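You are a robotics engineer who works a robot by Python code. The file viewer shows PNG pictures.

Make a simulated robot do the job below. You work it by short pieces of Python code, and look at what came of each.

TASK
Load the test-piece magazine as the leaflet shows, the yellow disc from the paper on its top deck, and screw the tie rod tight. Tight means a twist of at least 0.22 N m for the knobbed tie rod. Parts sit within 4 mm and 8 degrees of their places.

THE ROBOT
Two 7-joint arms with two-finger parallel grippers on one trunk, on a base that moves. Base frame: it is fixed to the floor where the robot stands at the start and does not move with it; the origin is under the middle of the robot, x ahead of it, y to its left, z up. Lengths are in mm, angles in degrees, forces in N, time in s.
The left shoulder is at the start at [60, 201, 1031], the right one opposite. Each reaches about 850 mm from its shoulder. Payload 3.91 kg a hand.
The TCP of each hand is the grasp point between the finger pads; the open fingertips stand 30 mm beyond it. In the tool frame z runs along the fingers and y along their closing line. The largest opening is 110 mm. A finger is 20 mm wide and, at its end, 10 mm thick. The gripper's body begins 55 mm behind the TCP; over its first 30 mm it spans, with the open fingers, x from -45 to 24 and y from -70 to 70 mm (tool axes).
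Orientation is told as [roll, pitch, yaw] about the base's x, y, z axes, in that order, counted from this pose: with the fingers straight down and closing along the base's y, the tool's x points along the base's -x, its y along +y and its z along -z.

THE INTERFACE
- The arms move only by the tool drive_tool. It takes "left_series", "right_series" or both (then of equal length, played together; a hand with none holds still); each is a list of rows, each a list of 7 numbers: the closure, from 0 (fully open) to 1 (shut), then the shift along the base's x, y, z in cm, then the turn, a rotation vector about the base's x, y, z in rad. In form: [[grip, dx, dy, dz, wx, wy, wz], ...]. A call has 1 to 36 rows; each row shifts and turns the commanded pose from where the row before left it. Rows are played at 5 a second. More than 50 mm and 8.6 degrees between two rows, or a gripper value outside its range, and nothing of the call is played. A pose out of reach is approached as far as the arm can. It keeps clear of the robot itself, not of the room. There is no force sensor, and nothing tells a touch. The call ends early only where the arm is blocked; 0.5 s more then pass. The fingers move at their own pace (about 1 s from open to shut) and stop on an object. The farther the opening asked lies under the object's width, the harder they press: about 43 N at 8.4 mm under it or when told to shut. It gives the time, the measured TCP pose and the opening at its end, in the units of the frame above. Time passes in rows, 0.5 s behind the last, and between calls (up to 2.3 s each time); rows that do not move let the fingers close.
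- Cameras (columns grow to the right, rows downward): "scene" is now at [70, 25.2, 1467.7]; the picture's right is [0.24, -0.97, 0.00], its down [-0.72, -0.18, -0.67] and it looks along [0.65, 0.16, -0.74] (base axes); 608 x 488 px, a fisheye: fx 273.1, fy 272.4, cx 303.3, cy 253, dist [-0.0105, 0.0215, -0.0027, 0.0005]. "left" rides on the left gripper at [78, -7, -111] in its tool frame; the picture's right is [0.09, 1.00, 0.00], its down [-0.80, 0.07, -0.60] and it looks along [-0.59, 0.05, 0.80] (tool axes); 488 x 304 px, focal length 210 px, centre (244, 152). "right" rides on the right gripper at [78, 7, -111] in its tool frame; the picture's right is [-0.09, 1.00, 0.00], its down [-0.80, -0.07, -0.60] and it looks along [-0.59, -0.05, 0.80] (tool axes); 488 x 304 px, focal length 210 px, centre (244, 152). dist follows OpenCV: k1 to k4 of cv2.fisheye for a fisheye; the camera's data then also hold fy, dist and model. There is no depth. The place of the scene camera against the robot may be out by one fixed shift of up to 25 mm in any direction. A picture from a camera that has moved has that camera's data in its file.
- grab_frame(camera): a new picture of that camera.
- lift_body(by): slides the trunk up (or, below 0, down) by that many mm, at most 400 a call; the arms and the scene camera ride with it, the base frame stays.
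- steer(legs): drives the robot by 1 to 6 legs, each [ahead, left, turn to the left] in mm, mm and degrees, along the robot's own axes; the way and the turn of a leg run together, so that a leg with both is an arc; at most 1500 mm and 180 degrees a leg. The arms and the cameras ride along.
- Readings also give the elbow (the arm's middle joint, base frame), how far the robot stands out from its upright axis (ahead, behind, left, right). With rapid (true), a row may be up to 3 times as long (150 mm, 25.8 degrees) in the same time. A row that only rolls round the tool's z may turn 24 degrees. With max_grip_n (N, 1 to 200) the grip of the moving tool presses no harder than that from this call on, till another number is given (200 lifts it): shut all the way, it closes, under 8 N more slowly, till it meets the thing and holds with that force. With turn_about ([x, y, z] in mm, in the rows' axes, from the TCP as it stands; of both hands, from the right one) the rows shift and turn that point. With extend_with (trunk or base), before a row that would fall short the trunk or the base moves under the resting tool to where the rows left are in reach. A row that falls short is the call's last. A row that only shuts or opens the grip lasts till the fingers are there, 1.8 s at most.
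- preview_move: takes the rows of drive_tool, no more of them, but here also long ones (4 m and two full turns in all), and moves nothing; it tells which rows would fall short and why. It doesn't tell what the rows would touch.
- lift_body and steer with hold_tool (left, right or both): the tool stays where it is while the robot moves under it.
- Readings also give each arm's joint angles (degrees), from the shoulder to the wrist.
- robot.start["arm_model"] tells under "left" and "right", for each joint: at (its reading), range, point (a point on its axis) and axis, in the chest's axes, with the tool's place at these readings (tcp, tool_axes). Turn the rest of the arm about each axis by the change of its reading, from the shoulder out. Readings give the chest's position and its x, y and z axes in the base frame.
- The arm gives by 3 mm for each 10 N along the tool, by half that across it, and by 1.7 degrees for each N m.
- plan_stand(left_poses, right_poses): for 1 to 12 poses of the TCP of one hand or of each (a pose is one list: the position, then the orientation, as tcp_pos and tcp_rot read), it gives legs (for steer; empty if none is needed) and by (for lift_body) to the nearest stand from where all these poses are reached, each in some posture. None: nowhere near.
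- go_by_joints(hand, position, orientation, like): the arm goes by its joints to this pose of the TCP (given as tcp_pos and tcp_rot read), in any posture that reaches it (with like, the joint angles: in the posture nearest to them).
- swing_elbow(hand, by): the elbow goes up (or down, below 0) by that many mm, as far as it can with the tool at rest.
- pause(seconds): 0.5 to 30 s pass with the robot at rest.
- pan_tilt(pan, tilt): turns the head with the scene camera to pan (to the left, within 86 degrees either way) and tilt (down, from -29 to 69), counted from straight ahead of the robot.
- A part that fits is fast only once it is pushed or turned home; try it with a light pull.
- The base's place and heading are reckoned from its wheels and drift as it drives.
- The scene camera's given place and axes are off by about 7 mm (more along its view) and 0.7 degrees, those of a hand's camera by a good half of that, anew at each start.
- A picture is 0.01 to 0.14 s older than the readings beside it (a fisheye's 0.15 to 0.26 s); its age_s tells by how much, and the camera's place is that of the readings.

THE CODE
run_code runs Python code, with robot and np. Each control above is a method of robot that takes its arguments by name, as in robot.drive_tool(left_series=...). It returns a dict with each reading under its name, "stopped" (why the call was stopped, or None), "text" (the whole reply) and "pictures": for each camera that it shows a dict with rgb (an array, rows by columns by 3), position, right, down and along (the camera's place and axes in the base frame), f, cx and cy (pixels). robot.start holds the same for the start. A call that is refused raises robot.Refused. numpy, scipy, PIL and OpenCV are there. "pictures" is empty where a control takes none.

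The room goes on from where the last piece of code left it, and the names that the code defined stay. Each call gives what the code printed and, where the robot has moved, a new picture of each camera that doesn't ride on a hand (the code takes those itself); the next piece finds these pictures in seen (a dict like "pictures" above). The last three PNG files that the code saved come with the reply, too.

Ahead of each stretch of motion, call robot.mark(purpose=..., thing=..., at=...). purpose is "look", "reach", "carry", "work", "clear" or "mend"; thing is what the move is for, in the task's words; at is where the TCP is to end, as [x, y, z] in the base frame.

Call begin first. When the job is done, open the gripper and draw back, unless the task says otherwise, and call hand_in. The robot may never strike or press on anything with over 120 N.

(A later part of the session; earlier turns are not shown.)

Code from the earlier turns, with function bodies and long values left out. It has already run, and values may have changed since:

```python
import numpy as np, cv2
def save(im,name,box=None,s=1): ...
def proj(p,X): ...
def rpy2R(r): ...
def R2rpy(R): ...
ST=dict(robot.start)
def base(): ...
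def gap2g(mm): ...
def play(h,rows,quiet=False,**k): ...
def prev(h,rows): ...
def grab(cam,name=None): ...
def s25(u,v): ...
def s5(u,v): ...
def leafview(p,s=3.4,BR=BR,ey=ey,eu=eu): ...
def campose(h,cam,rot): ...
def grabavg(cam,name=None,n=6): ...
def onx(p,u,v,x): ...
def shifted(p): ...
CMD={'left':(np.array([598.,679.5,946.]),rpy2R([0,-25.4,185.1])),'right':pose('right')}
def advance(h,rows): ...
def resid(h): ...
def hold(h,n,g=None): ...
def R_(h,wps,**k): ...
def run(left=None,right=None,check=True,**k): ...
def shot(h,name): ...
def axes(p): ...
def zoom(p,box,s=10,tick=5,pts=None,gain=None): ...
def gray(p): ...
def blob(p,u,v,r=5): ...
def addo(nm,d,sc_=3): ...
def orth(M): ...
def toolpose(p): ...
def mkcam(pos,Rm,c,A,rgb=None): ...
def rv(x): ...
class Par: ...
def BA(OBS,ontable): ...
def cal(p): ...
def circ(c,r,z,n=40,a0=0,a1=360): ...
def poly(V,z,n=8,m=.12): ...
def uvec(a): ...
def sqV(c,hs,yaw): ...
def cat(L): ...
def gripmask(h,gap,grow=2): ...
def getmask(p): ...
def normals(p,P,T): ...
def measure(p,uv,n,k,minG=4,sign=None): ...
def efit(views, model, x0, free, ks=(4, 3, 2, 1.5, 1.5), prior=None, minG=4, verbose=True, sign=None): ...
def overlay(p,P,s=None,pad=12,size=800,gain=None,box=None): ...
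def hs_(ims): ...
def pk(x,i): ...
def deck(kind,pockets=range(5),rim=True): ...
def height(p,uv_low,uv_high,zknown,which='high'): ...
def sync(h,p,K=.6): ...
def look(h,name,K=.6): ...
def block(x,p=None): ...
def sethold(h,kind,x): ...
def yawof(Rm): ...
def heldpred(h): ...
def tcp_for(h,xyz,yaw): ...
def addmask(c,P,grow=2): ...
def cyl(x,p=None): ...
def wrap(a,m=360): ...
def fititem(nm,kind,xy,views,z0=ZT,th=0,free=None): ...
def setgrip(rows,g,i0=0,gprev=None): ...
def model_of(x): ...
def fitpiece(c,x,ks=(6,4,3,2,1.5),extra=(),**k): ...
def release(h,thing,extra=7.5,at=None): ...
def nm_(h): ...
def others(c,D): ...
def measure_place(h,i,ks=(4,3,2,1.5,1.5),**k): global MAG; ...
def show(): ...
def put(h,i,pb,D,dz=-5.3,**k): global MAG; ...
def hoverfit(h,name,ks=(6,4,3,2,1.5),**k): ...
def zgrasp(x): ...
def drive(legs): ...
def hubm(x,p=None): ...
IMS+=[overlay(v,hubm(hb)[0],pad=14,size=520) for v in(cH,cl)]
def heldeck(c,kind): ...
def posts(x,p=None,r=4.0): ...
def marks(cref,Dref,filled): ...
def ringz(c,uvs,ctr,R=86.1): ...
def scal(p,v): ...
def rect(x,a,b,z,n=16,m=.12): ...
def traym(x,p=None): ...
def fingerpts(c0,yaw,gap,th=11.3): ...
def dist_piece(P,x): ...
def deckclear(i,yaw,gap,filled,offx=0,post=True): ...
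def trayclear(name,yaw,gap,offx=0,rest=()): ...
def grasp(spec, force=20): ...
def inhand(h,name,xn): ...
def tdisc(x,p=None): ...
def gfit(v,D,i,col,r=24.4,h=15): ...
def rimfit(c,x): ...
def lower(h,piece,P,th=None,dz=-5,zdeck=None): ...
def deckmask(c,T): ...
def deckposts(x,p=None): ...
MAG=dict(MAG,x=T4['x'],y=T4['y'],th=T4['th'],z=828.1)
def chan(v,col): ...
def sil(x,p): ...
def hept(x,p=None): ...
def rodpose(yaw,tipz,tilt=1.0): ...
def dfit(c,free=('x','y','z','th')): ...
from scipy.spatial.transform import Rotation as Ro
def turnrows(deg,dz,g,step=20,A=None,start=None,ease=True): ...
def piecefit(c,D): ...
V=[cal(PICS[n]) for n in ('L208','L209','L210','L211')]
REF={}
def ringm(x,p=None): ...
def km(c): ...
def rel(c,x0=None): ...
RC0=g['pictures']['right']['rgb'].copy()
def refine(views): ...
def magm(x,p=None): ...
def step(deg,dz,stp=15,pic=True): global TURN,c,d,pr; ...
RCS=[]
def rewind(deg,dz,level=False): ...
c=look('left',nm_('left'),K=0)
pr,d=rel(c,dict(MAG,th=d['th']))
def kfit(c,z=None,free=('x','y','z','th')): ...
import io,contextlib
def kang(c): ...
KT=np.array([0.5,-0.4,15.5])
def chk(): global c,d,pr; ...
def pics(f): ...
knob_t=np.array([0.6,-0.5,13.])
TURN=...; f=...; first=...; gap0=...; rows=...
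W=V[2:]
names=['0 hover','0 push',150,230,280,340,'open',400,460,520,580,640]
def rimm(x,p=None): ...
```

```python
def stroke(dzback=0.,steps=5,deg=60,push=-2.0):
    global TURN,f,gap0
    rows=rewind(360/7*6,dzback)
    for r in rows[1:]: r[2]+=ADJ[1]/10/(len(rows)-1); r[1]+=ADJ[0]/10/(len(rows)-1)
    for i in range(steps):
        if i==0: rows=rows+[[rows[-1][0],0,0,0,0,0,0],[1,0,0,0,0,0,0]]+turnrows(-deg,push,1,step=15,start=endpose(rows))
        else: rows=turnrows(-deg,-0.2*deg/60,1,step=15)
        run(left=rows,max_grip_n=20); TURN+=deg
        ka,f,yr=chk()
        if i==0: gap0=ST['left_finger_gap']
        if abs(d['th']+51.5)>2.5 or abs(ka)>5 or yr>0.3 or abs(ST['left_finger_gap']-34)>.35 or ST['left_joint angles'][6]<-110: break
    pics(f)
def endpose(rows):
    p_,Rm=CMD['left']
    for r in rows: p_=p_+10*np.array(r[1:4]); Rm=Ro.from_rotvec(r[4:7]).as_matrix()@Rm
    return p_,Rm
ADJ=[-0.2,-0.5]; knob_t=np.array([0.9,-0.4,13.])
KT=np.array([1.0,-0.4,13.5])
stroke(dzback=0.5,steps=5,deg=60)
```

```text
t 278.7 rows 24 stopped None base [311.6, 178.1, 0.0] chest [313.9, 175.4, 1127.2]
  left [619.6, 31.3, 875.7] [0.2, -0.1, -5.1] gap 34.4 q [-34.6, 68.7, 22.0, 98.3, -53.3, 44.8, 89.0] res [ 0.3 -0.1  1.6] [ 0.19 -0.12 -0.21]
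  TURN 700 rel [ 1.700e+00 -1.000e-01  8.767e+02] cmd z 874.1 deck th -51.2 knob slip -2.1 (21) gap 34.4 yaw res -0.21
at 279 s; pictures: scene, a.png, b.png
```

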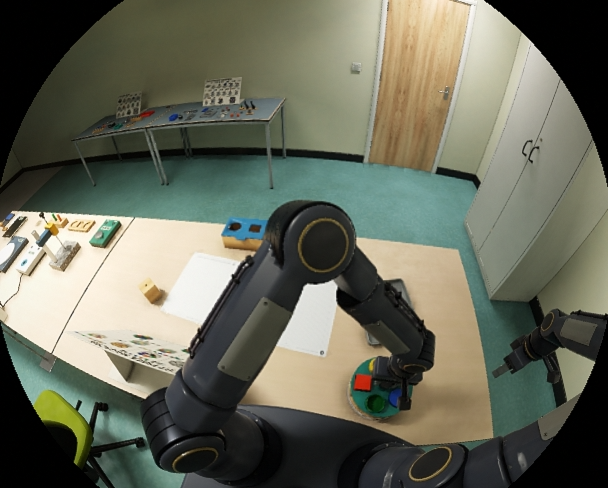

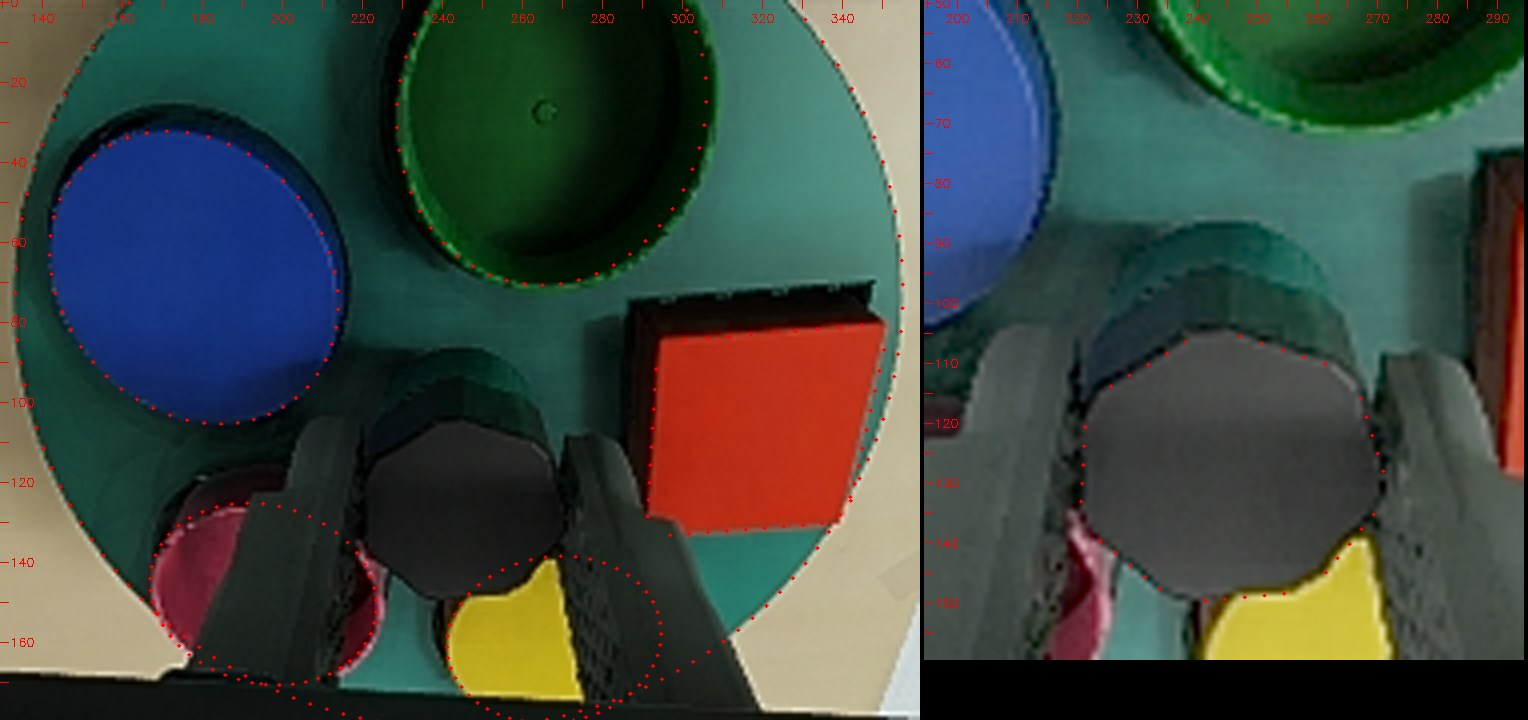

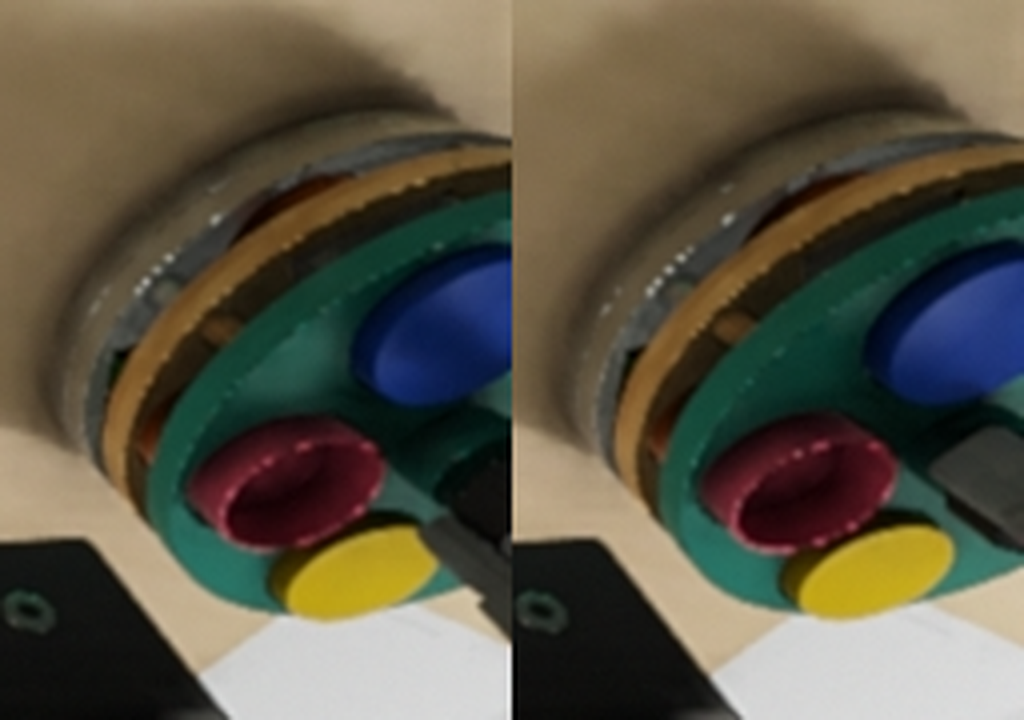

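```python
def cont(steps,deg=60):
    global TURN,f
    for i in range(steps):
        run(left=turnrows(-deg,-0.2*deg/60,1,step=15),max_grip_n=20); TURN+=deg
        ka,f,yr=chk()
        if abs(d['th']+51.5)>2.5 or abs(ka+1.5)>4 or yr>0.25 or abs(ST['left_finger_gap']-gap0)>.35 or ST['left_joint angles'][6]<-110: break
    pics(f)
cont(4)
```

```text
t 280.1 rows 5 stopped None base [311.6, 178.0, 0.0] chest [314.0, 175.1, 1126.9]
  left [617.8, 31.1, 876.0] [0.2, -0.2, -65.1] gap 34.4 q [-27.8, 72.0, 31.2, 98.4, -63.3, 51.3, 34.8] res [-1.3  0.7  2.1] [-0.1  -0.27 -0.21]
  TURN 760 rel [  1.   -1.2 876.6] cmd z 873.9 deck th -52.0 knob slip -2.1 (22) gap 34.4 yaw res -0.21
t 281.5 rows 5 stopped None base [311.6, 178.0, 0.0] chest [314.1, 175.0, 1128.2]
  left [616.7, 30.4, 876.0] [0.1, -0.1, -125.2] gap 34.4 q [-22.2, 75.9, 38.8, 98.5, -70.9, 57.6, -21.9] res [-1.5  0.3  2.3] [-0.14 -0.02 -0.31]
  TURN 820 rel [-3.000e-01 -1.300e+00  8.765e+02] cmd z 873.7 deck th -51.5 knob slip 0.4 (23) gap 34.4 yaw res -0.31
t 282.8 rows 5 stopped None base [311.6, 178.1, 0.0] chest [314.4, 175.0, 1126.5]
  left [617.2, 31.2, 876.6] [0.1, 0.0, 174.7] gap 34.4 q [-18.5, 78.9, 44.2, 98.6, -75.5, 62.7, -80.3] res [-0.2  0.5  3.1] [-0.1   0.01 -0.41]
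  TURN 880 rel [ -1.   -0.  876.2] cmd z 873.5 deck th -50.8 knob slip -1.7 (24) gap 34.4 yaw res -0.41
t 284.2 rows 5 stopped None base [311.6, 178.0, 0.0] chest [314.4, 174.1, 1128.1]
  left [618.1, 32.5, 875.4] [0.1, -0.2, 114.7] gap 34.4 q [-15.9, 81.6, 47.9, 98.6, -79.1, 66.5, -139.5] res [0.5 0.8 2.1] [ 0.14  0.17 -0.41]
  TURN 940 rel [-2.000e-01  1.000e+00  8.757e+02] cmd z 873.3 deck th -50.7 knob slip -0.3 (21) gap 34.4 yaw res -0.41
at 284 s; pictures: scene, a.png, b.png
```

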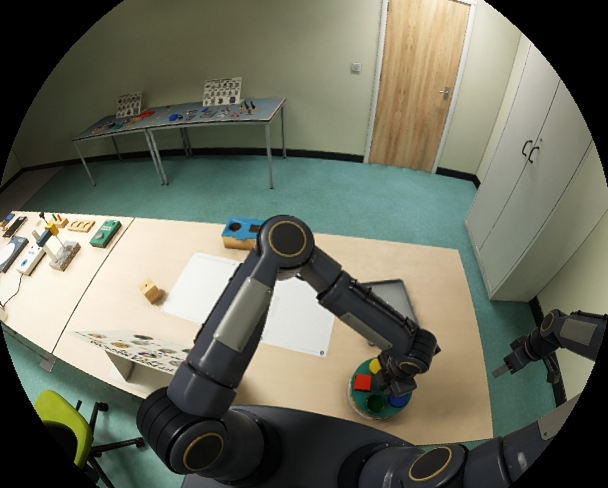

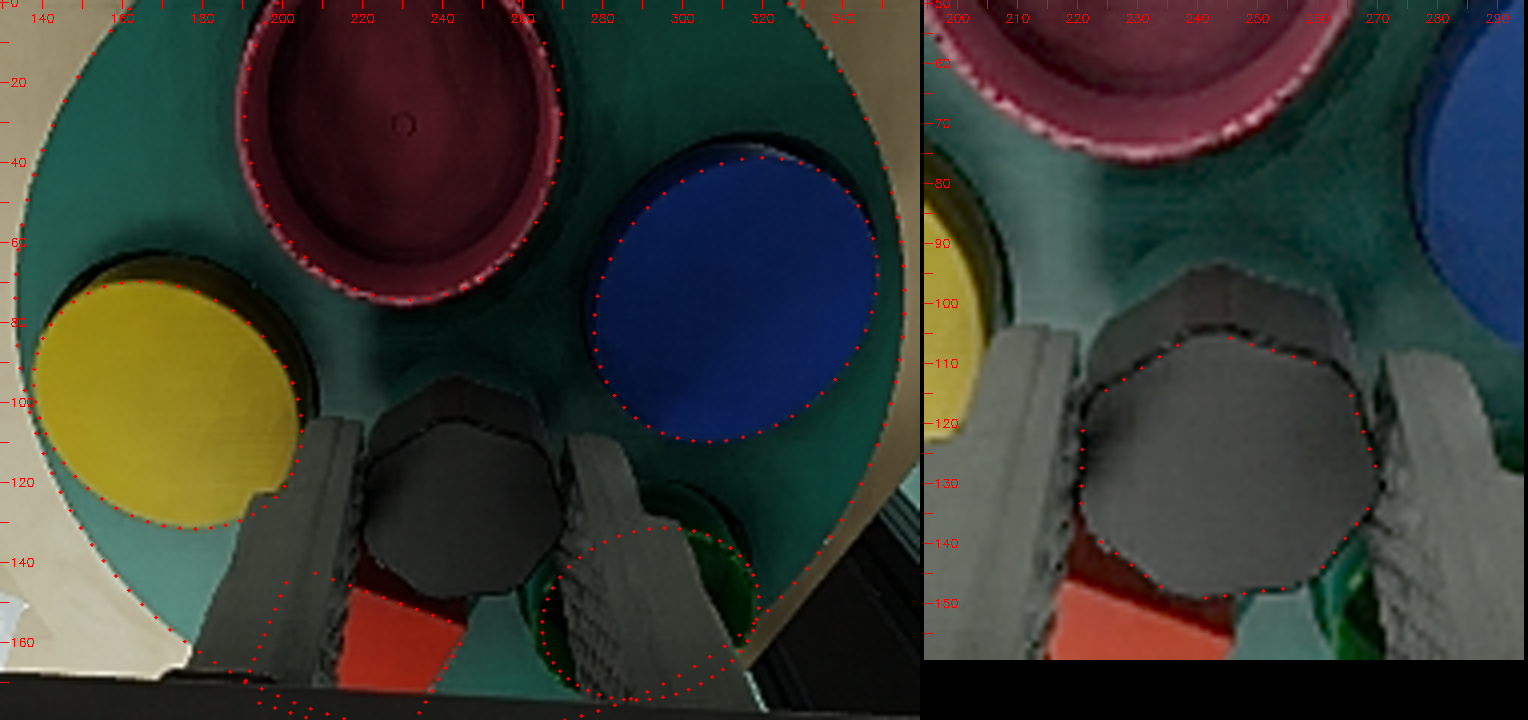

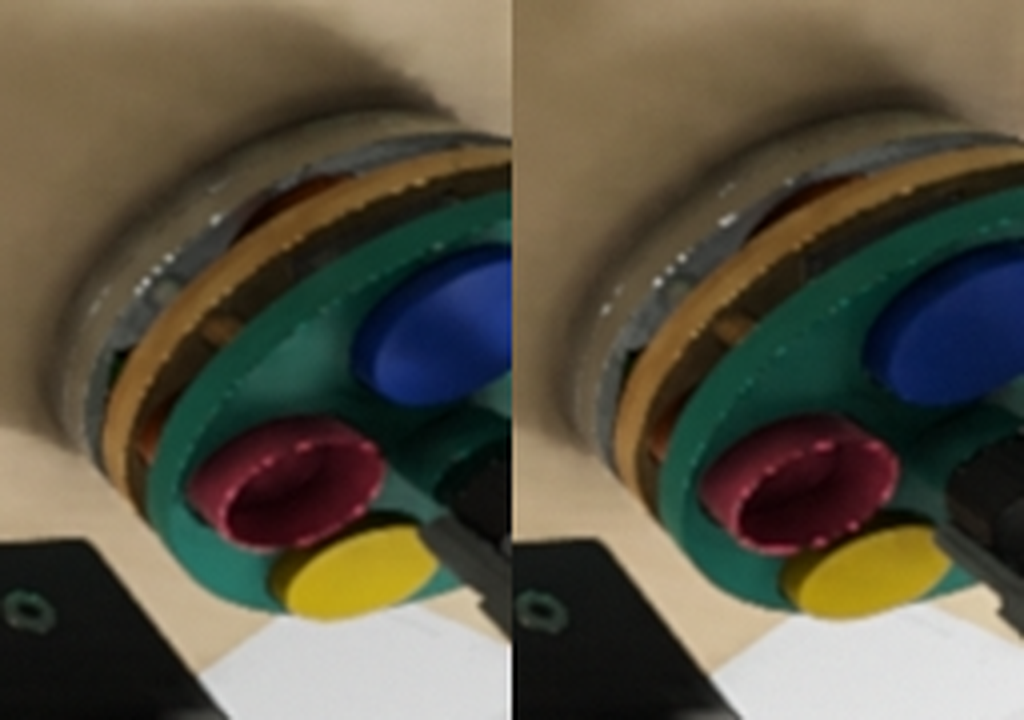

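```python
def stroke(dzback=0.,steps=5,deg=60,push=-2.0,back=360/7*6):
    global TURN,f,gap0,yr0
    rows=rewind(back,dzback)
    for i in range(steps):
        if i==0: rows=rows+[[rows[-1][0],0,0,0,0,0,0],[1,0,0,0,0,0,0]]+turnrows(-deg,push,1,step=15,start=endpose(rows))
        else: rows=turnrows(-deg,-0.22*deg/60,1,step=15)
        run(left=rows,max_grip_n=20); TURN+=deg
        ka,f,yr=chk()
        if i==0: gap0=ST['left_finger_gap']; yr0=yr
        if abs(d['th']+51.3)>2.5 or abs(ka+1.2)>4 or yr>0.35 or yr-yr0>0.25 or abs(ST['left_finger_gap']-gap0)>.25 or ST['left_joint angles'][6]<-110: break
    pics(f)
stroke(dzback=2.3)
```

```text
t 290.9 rows 24 stopped None base [311.6, 178.0, 0.0] chest [314.3, 175.6, 1127.1]
  left [618.8, 31.5, 877.5] [-0.1, -0.1, 3.4] gap 34.8 q [-35.4, 68.3, 20.9, 98.5, -52.1, 43.9, 96.7] res [-0.4 -0.   3.9] [-0.09 -0.11 -0.28]
  TURN 1000 rel [  1.6  -0.  877.3] cmd z 873.6 deck th -51.2 knob slip -0.5 (25) gap 34.8 yaw res -0.28
t 292.3 rows 5 stopped None base [311.6, 178.0, 0.0] chest [314.2, 175.4, 1126.6]
  left [618.5, 30.3, 876.5] [-0.1, -0.3, -56.5] gap 34.8 q [-27.7, 71.8, 31.3, 98.5, -63.2, 51.3, 43.1] res [-0.7 -0.2  3.1] [-0.31 -0.08 -0.18]
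  TURN 1060 rel [  1.   -1.  877.1] cmd z 873.4 deck th -51.4 knob slip -0.5 (22) gap 34.8 yaw res -0.18
t 293.7 rows 5 stopped None base [311.6, 178.0, 0.0] chest [314.5, 176.0, 1128.1]
  left [617.5, 31.4, 876.6] [0.0, -0.2, -116.4] gap 34.8 q [-22.7, 75.5, 38.1, 98.4, -70.0, 56.9, -13.6] res [-0.8  1.3  3.4] [-0.18  0.09 -0.08]
  TURN 1120 rel [-2.000e-01 -1.300e+00  8.771e+02] cmd z 873.2 deck th -51.6 knob slip -1.4 (26) gap 34.8 yaw res -0.08
t 295.0 rows 5 stopped None base [311.6, 178.1, 0.0] chest [314.4, 176.4, 1128.4]
  left [617.2, 31.5, 876.3] [0.0, -0.2, -176.4] gap 34.8 q [-18.9, 78.8, 43.6, 98.4, -75.1, 62.2, -71.7] res [-0.3  0.9  3.3] [-0.01  0.2  -0.08]
  TURN 1180 rel [-9.000e-01 -1.000e-01  8.769e+02] cmd z 873.0 deck th -51.3 knob slip -2.8 (21) gap 34.8 yaw res -0.08
t 296.3 rows 5 stopped None base [311.6, 178.0, 0.0] chest [313.9, 174.6, 1127.4]
  left [617.4, 33.1, 877.0] [0.0, -0.2, 123.5] gap 34.8 q [-16.3, 81.0, 47.6, 98.6, -78.4, 66.2, -130.9] res [-0.1  1.5  4.3] [ 0.17  0.11 -0.18]
  TURN 1240 rel [-3.000e-01  9.000e-01  8.765e+02] cmd z 872.7 deck th -50.9 knob slip -1.1 (22) gap 34.8 yaw res -0.18
at 296 s; pictures: scene, a.png, b.png
```

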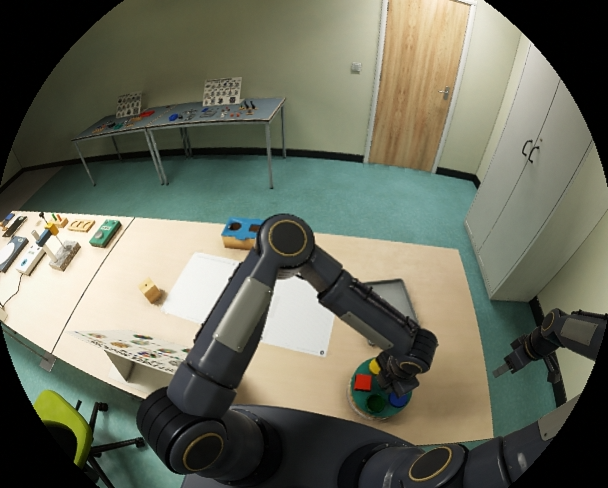

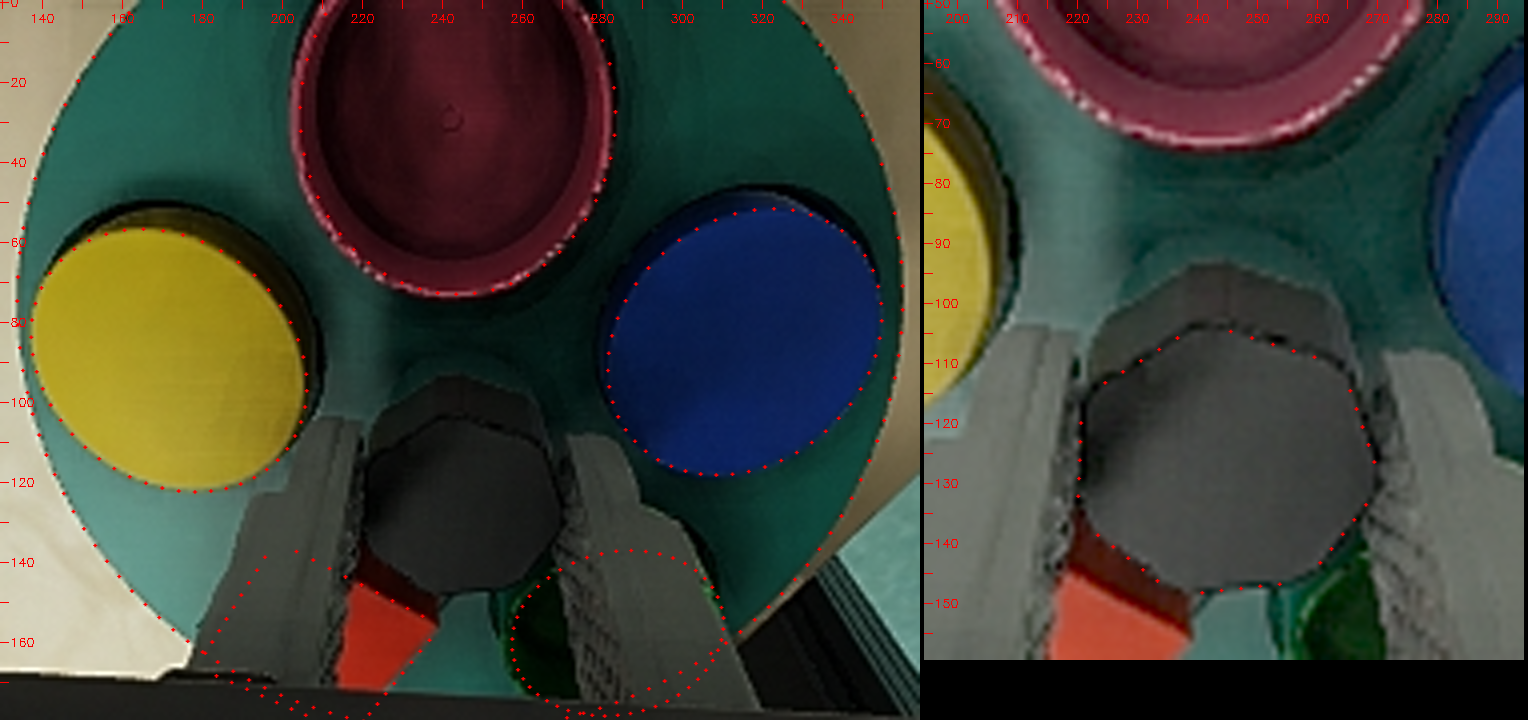

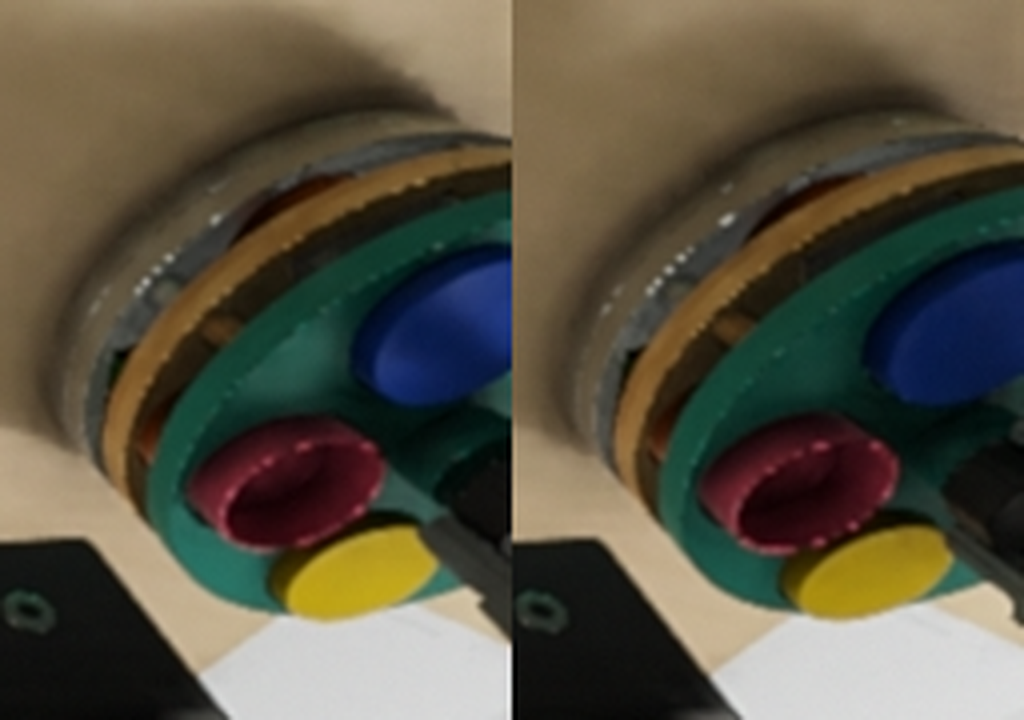

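```python
stroke(dzback=2.0,deg=61.7)
```

```text
t 303.4 rows 25 stopped None base [311.6, 178.1, 0.0] chest [314.0, 174.5, 1127.9]
  left [617.9, 32.3, 877.0] [-0.1, -0.3, 10.3] gap 33.9 q [-35.8, 68.2, 20.3, 98.6, -51.8, 43.5, 103.5] res [-1.3  0.7  4.3] [-0.04 -0.31 -0.26]
  TURN 1302 rel [1.500e+00 1.000e-01 8.762e+02] cmd z 872.7 deck th -51.1 knob slip -0.8 (19) gap 33.9 yaw res -0.26
t 304.9 rows 6 stopped None base [311.6, 178.0, 0.0] chest [313.8, 174.5, 1127.9]
  left [618.1, 30.5, 876.8] [-0.1, -0.2, -51.4] gap 33.9 q [-27.8, 71.9, 30.9, 98.5, -63.1, 50.9, 48.2] res [-1.1 -0.1  4.3] [-0.22 -0.05 -0.26]
  TURN 1363 rel [ 1.000e+00 -8.000e-01  8.761e+02] cmd z 872.5 deck th -51.5 knob slip -4.2 (21) gap 33.9 yaw res -0.26
t 306.4 rows 6 stopped None base [311.6, 178.1, 0.0] chest [314.8, 175.1, 1128.3]
  left [617.6, 30.3, 875.3] [0.0, -0.2, -113.0] gap 33.9 q [-22.4, 75.8, 38.5, 98.4, -70.5, 57.3, -9.9] res [-0.8  0.2  3. ] [-0.18  0.08 -0.16]
  TURN 1425 rel [-1.000e-01 -1.300e+00  8.763e+02] cmd z 872.3 deck th -51.8 knob slip -2.5 (24) gap 33.9 yaw res -0.16
t 307.9 rows 6 stopped None base [311.6, 178.0, 0.0] chest [314.6, 175.1, 1128.5]
  left [616.7, 31.8, 876.8] [-0.1, -0.2, -174.8] gap 33.9 q [-18.7, 79.0, 43.9, 98.4, -75.4, 62.4, -70.1] res [-0.8  1.2  4.7] [ 0.08  0.21 -0.26]
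  TURN 1487 rel [-7.00e-01 -2.00e-01  8.76e+02] cmd z 872.1 deck th -51.1 knob slip -3.8 (20) gap 33.9 yaw res -0.26
t 309.4 rows 6 stopped None base [311.6, 178.0, 0.0] chest [313.6, 174.7, 1127.3]
  left [618.1, 32.0, 874.8] [0.0, -0.2, 123.8] gap 33.9 q [-16.3, 81.2, 47.6, 98.5, -78.5, 66.3, -130.5] res [0.6 0.4 3. ] [0.17 0.11 0.04]
  TURN 1549 rel [-2.000e-01  8.000e-01  8.756e+02] cmd z 871.8 deck th -51.3 knob slip -3.4 (25) gap 33.9 yaw res 0.04
at 309 s; pictures: scene, a.png, b.png
```

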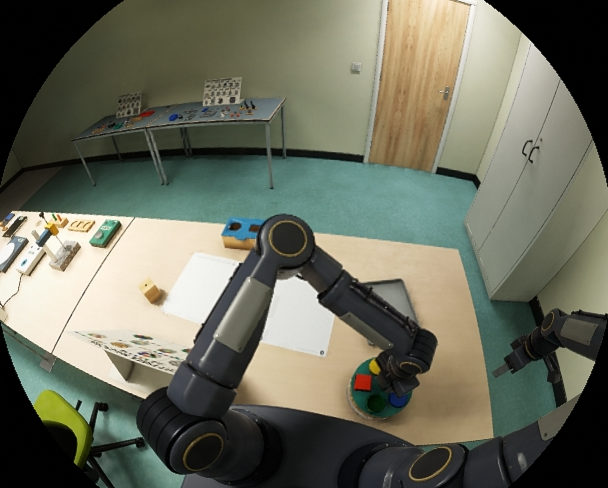

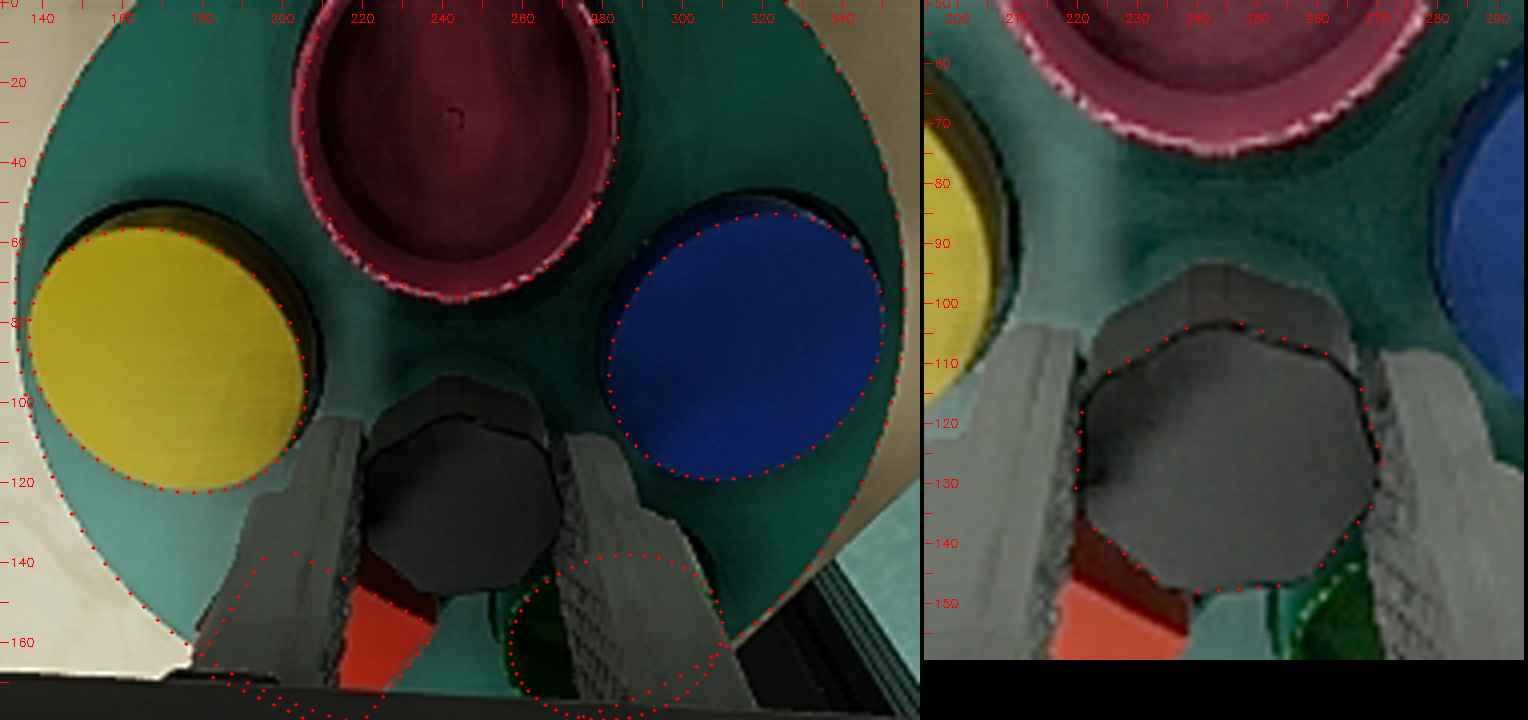

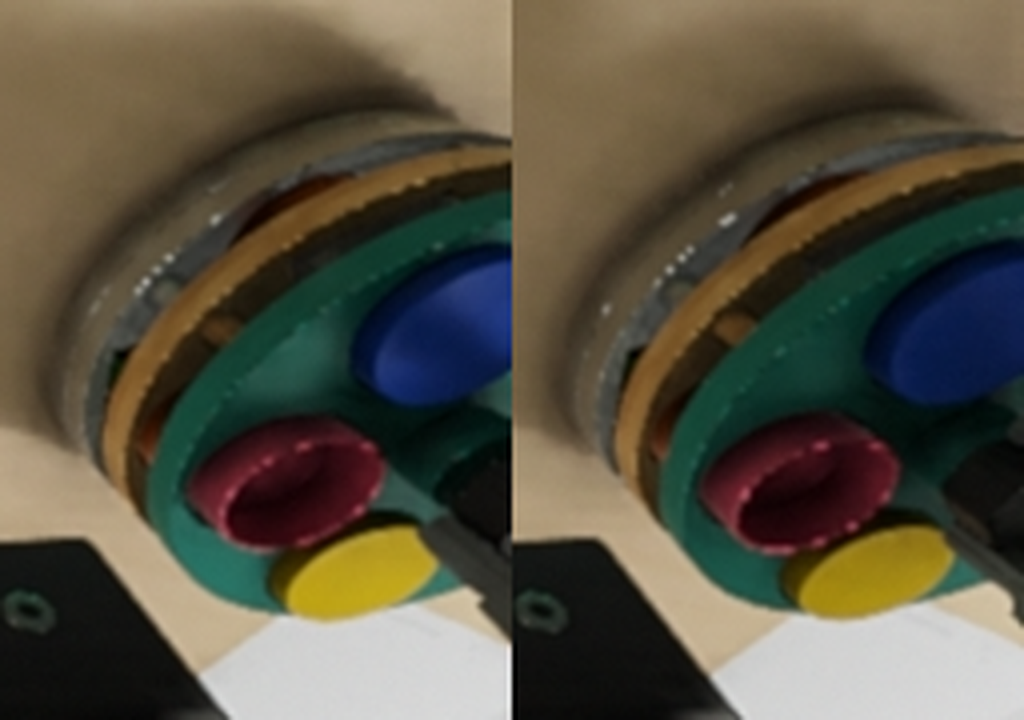

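```python
def small(deg,dz=0,F=20):
    global TURN,f
    run(left=turnrows(-deg,dz,1,step=7),max_grip_n=F); TURN+=deg
    ka,f,yr=chk(); print('   cam: yaw-th',wrap(yawof(c['tp'][1])-d['th']).round(2),'deck th %.2f'%d['th']); pics(f)
print('before: deck th %.2f'%d['th'])
small(20)
```

```text
before: deck th -51.26
t 310.4 rows 4 stopped None base [311.6, 178.0, 0.0] chest [313.5, 174.7, 1127.2]
  left [618.4, 32.2, 874.7] [-0.1, -0.3, 103.6] gap 33.9 q [-15.5, 82.1, 48.8, 98.5, -79.8, 67.6, -150.3] res [0.6 0.4 2.9] [ 0.32 -0.03 -0.16]
  TURN 1569 rel [2.000e-01 9.000e-01 8.754e+02] cmd z 871.8 deck th -51.2 knob slip -2.8 (26) gap 33.9 yaw res -0.16
   cam: yaw-th 154.91 deck th -51.15
at 310 s; pictures: scene, a.png, b.png
```

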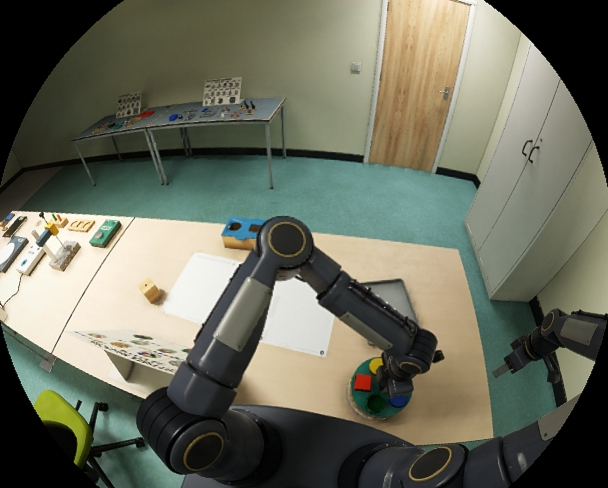

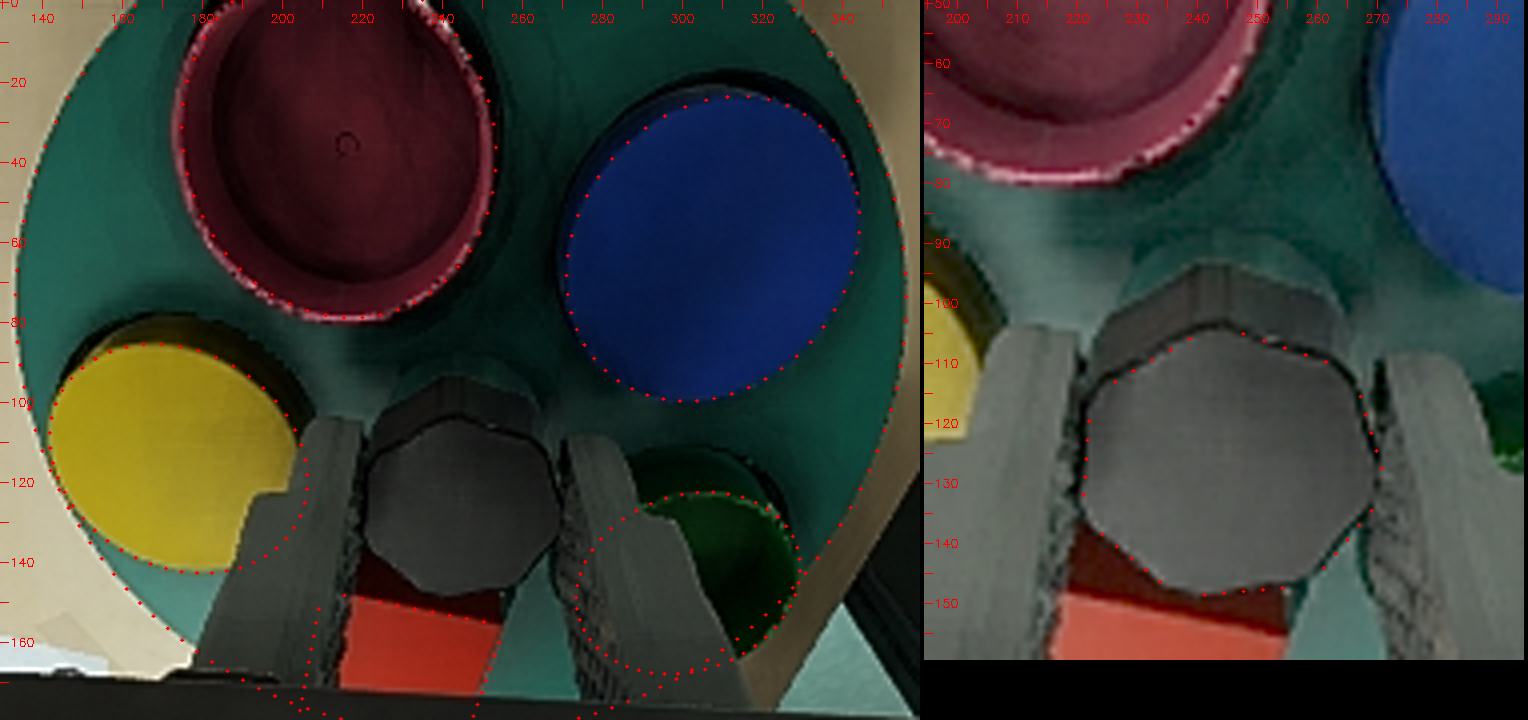

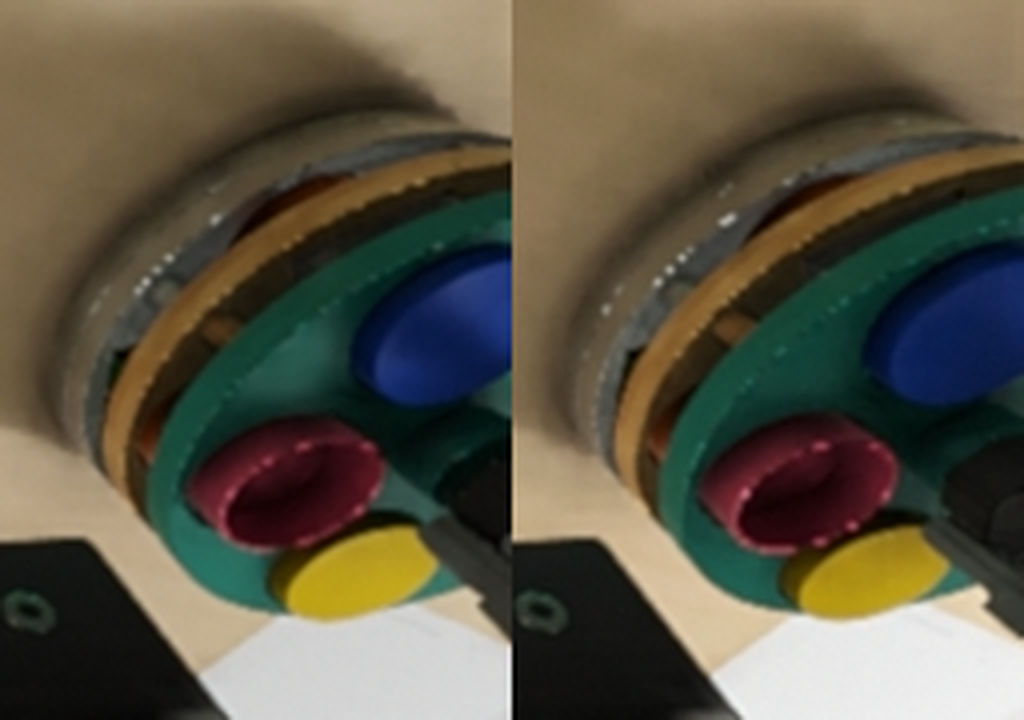

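```python
def stroke(dzback=0.,steps=5,deg=60,push=-2.0,back=360/7*6):
    global TURN,f,gap0,yr0
    rows=rewind(back,dzback)
    for i in range(steps):
        if i==0: rows=rows+[[rows[-1][0],0,0,0,0,0,0],[1,0,0,0,0,0,0]]+turnrows(-deg,push,1,step=16,start=endpose(rows))
        else: rows=turnrows(-deg,-0.17*deg/60,1,step=16)
        run(left=rows,max_grip_n=20); TURN+=deg
        ka,f,yr=chk()
        if i==0: gap0=ST['left_finger_gap']
        if abs(d['th']+51.3)>2 or abs(ka+2)>4.5 or yr>0.2 or abs(ST['left_finger_gap']-gap0)>.25 or ST['left_joint angles'][6]<-110: break
    pics(f)
stroke(dzback=2.6,deg=61.7)
```

```text
t 317.7 rows 24 stopped None base [311.6, 178.0, 0.0] chest [313.1, 174.5, 1127.3]
  left [619.8, 31.1, 877.3] [-0.1, 0.0, -9.5] gap 34.5 q [-32.6, 69.4, 24.5, 98.3, -55.8, 46.5, 86.0] res [ 0.5 -0.2  4.9] [-0.1   0.02 -0.13]
  TURN 1630 rel [ 1.700e+00 -2.000e-01  8.772e+02] cmd z 872.4 deck th -51.6 knob slip -1.8 (20) gap 34.5 yaw res -0.13
t 319.1 rows 5 stopped None base [311.6, 178.0, 0.0] chest [314.4, 175.2, 1129.2]
  left [618.3, 29.9, 877.1] [-0.1, -0.3, -70.5] gap 33.6 q [-25.4, 73.6, 34.2, 98.1, -66.2, 53.6, 30.3] res [-0.7 -0.4  4.8] [-0.32 -0.    0.57]
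  TURN 1692 rel [  0.9  -2.6 876.9] cmd z 872.3 deck th -52.6 knob slip 4.8 (20) gap 33.6 yaw res 0.57
at 319 s; pictures: scene, a.png, b.png
```

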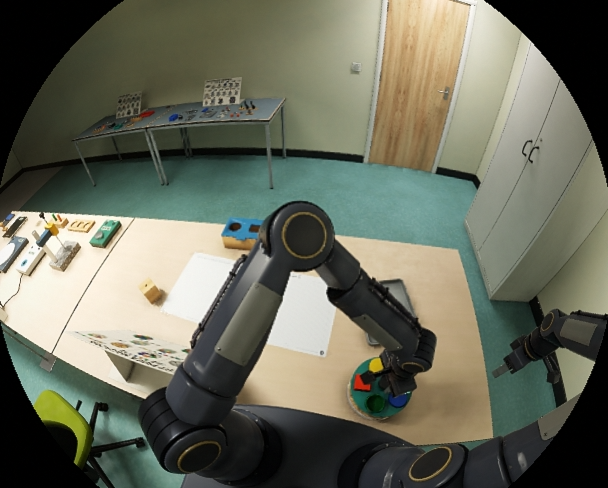

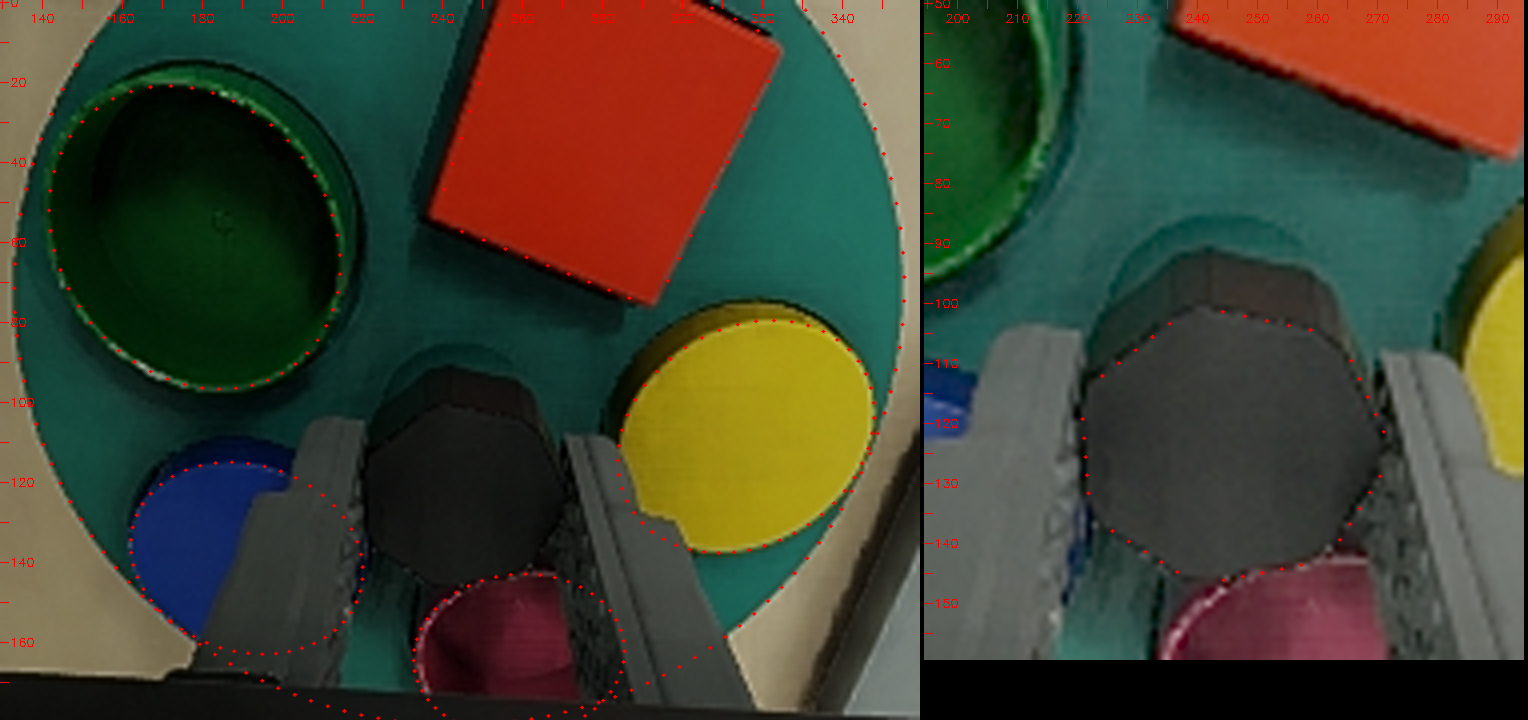

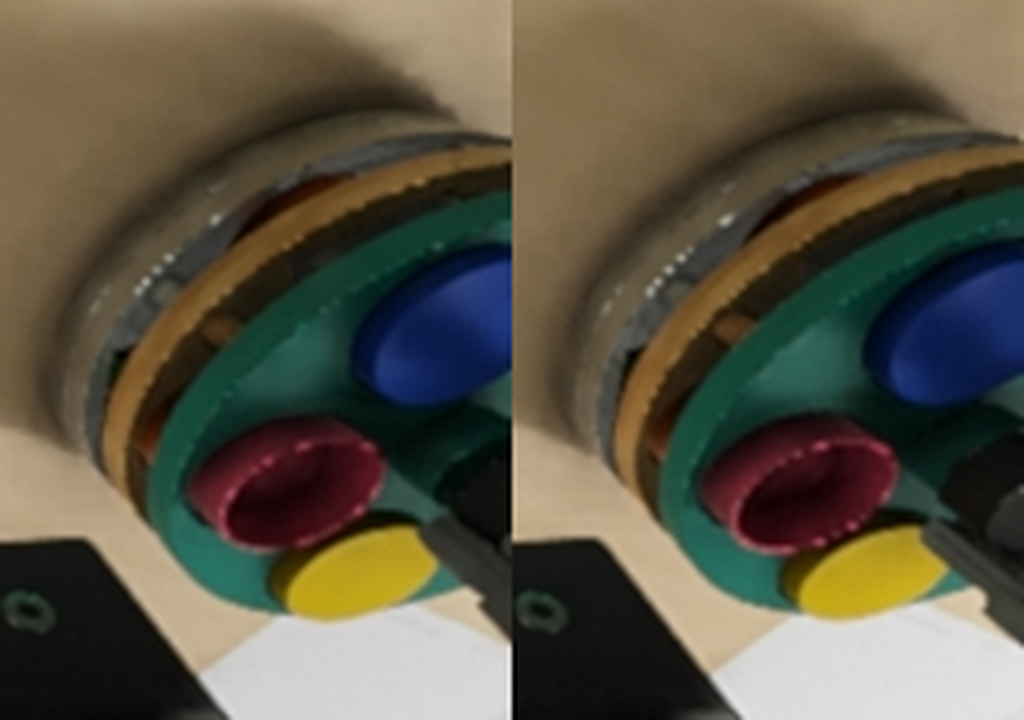

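```python
cA=c; kA=f['th']
small(10)
print('knob world angle before/after',kA%51.43,f['th']%51.43)
IMS.extend([zoom(v,(205,75,290,160),6,5,None,0.55) for v in (V[-3],cA,c)]); save(hs_(IMS),'c.png'); IMS.clear()
```

```text
t 320.0 rows 3 stopped None base [311.6, 178.0, 0.0] chest [314.2, 174.9, 1129.2]
  left [617.9, 29.9, 877.0] [-0.1, -0.5, -80.7] gap 33.6 q [-24.6, 73.9, 35.1, 98.4, -67.3, 54.0, 20.9] res [-1.  -0.3  4.7] [-0.51  0.02  0.37]
  TURN 1702 rel [ 6.000e-01 -2.800e+00  8.768e+02] cmd z 872.3 deck th -52.6 knob slip 6.6 (15) gap 33.6 yaw res 0.37
   cam: yaw-th -28.49 deck th -52.58
knob world angle before/after 23.711727268822898 15.49522590039255
at 320 s; pictures: scene, a.png, b.png, c.png
```

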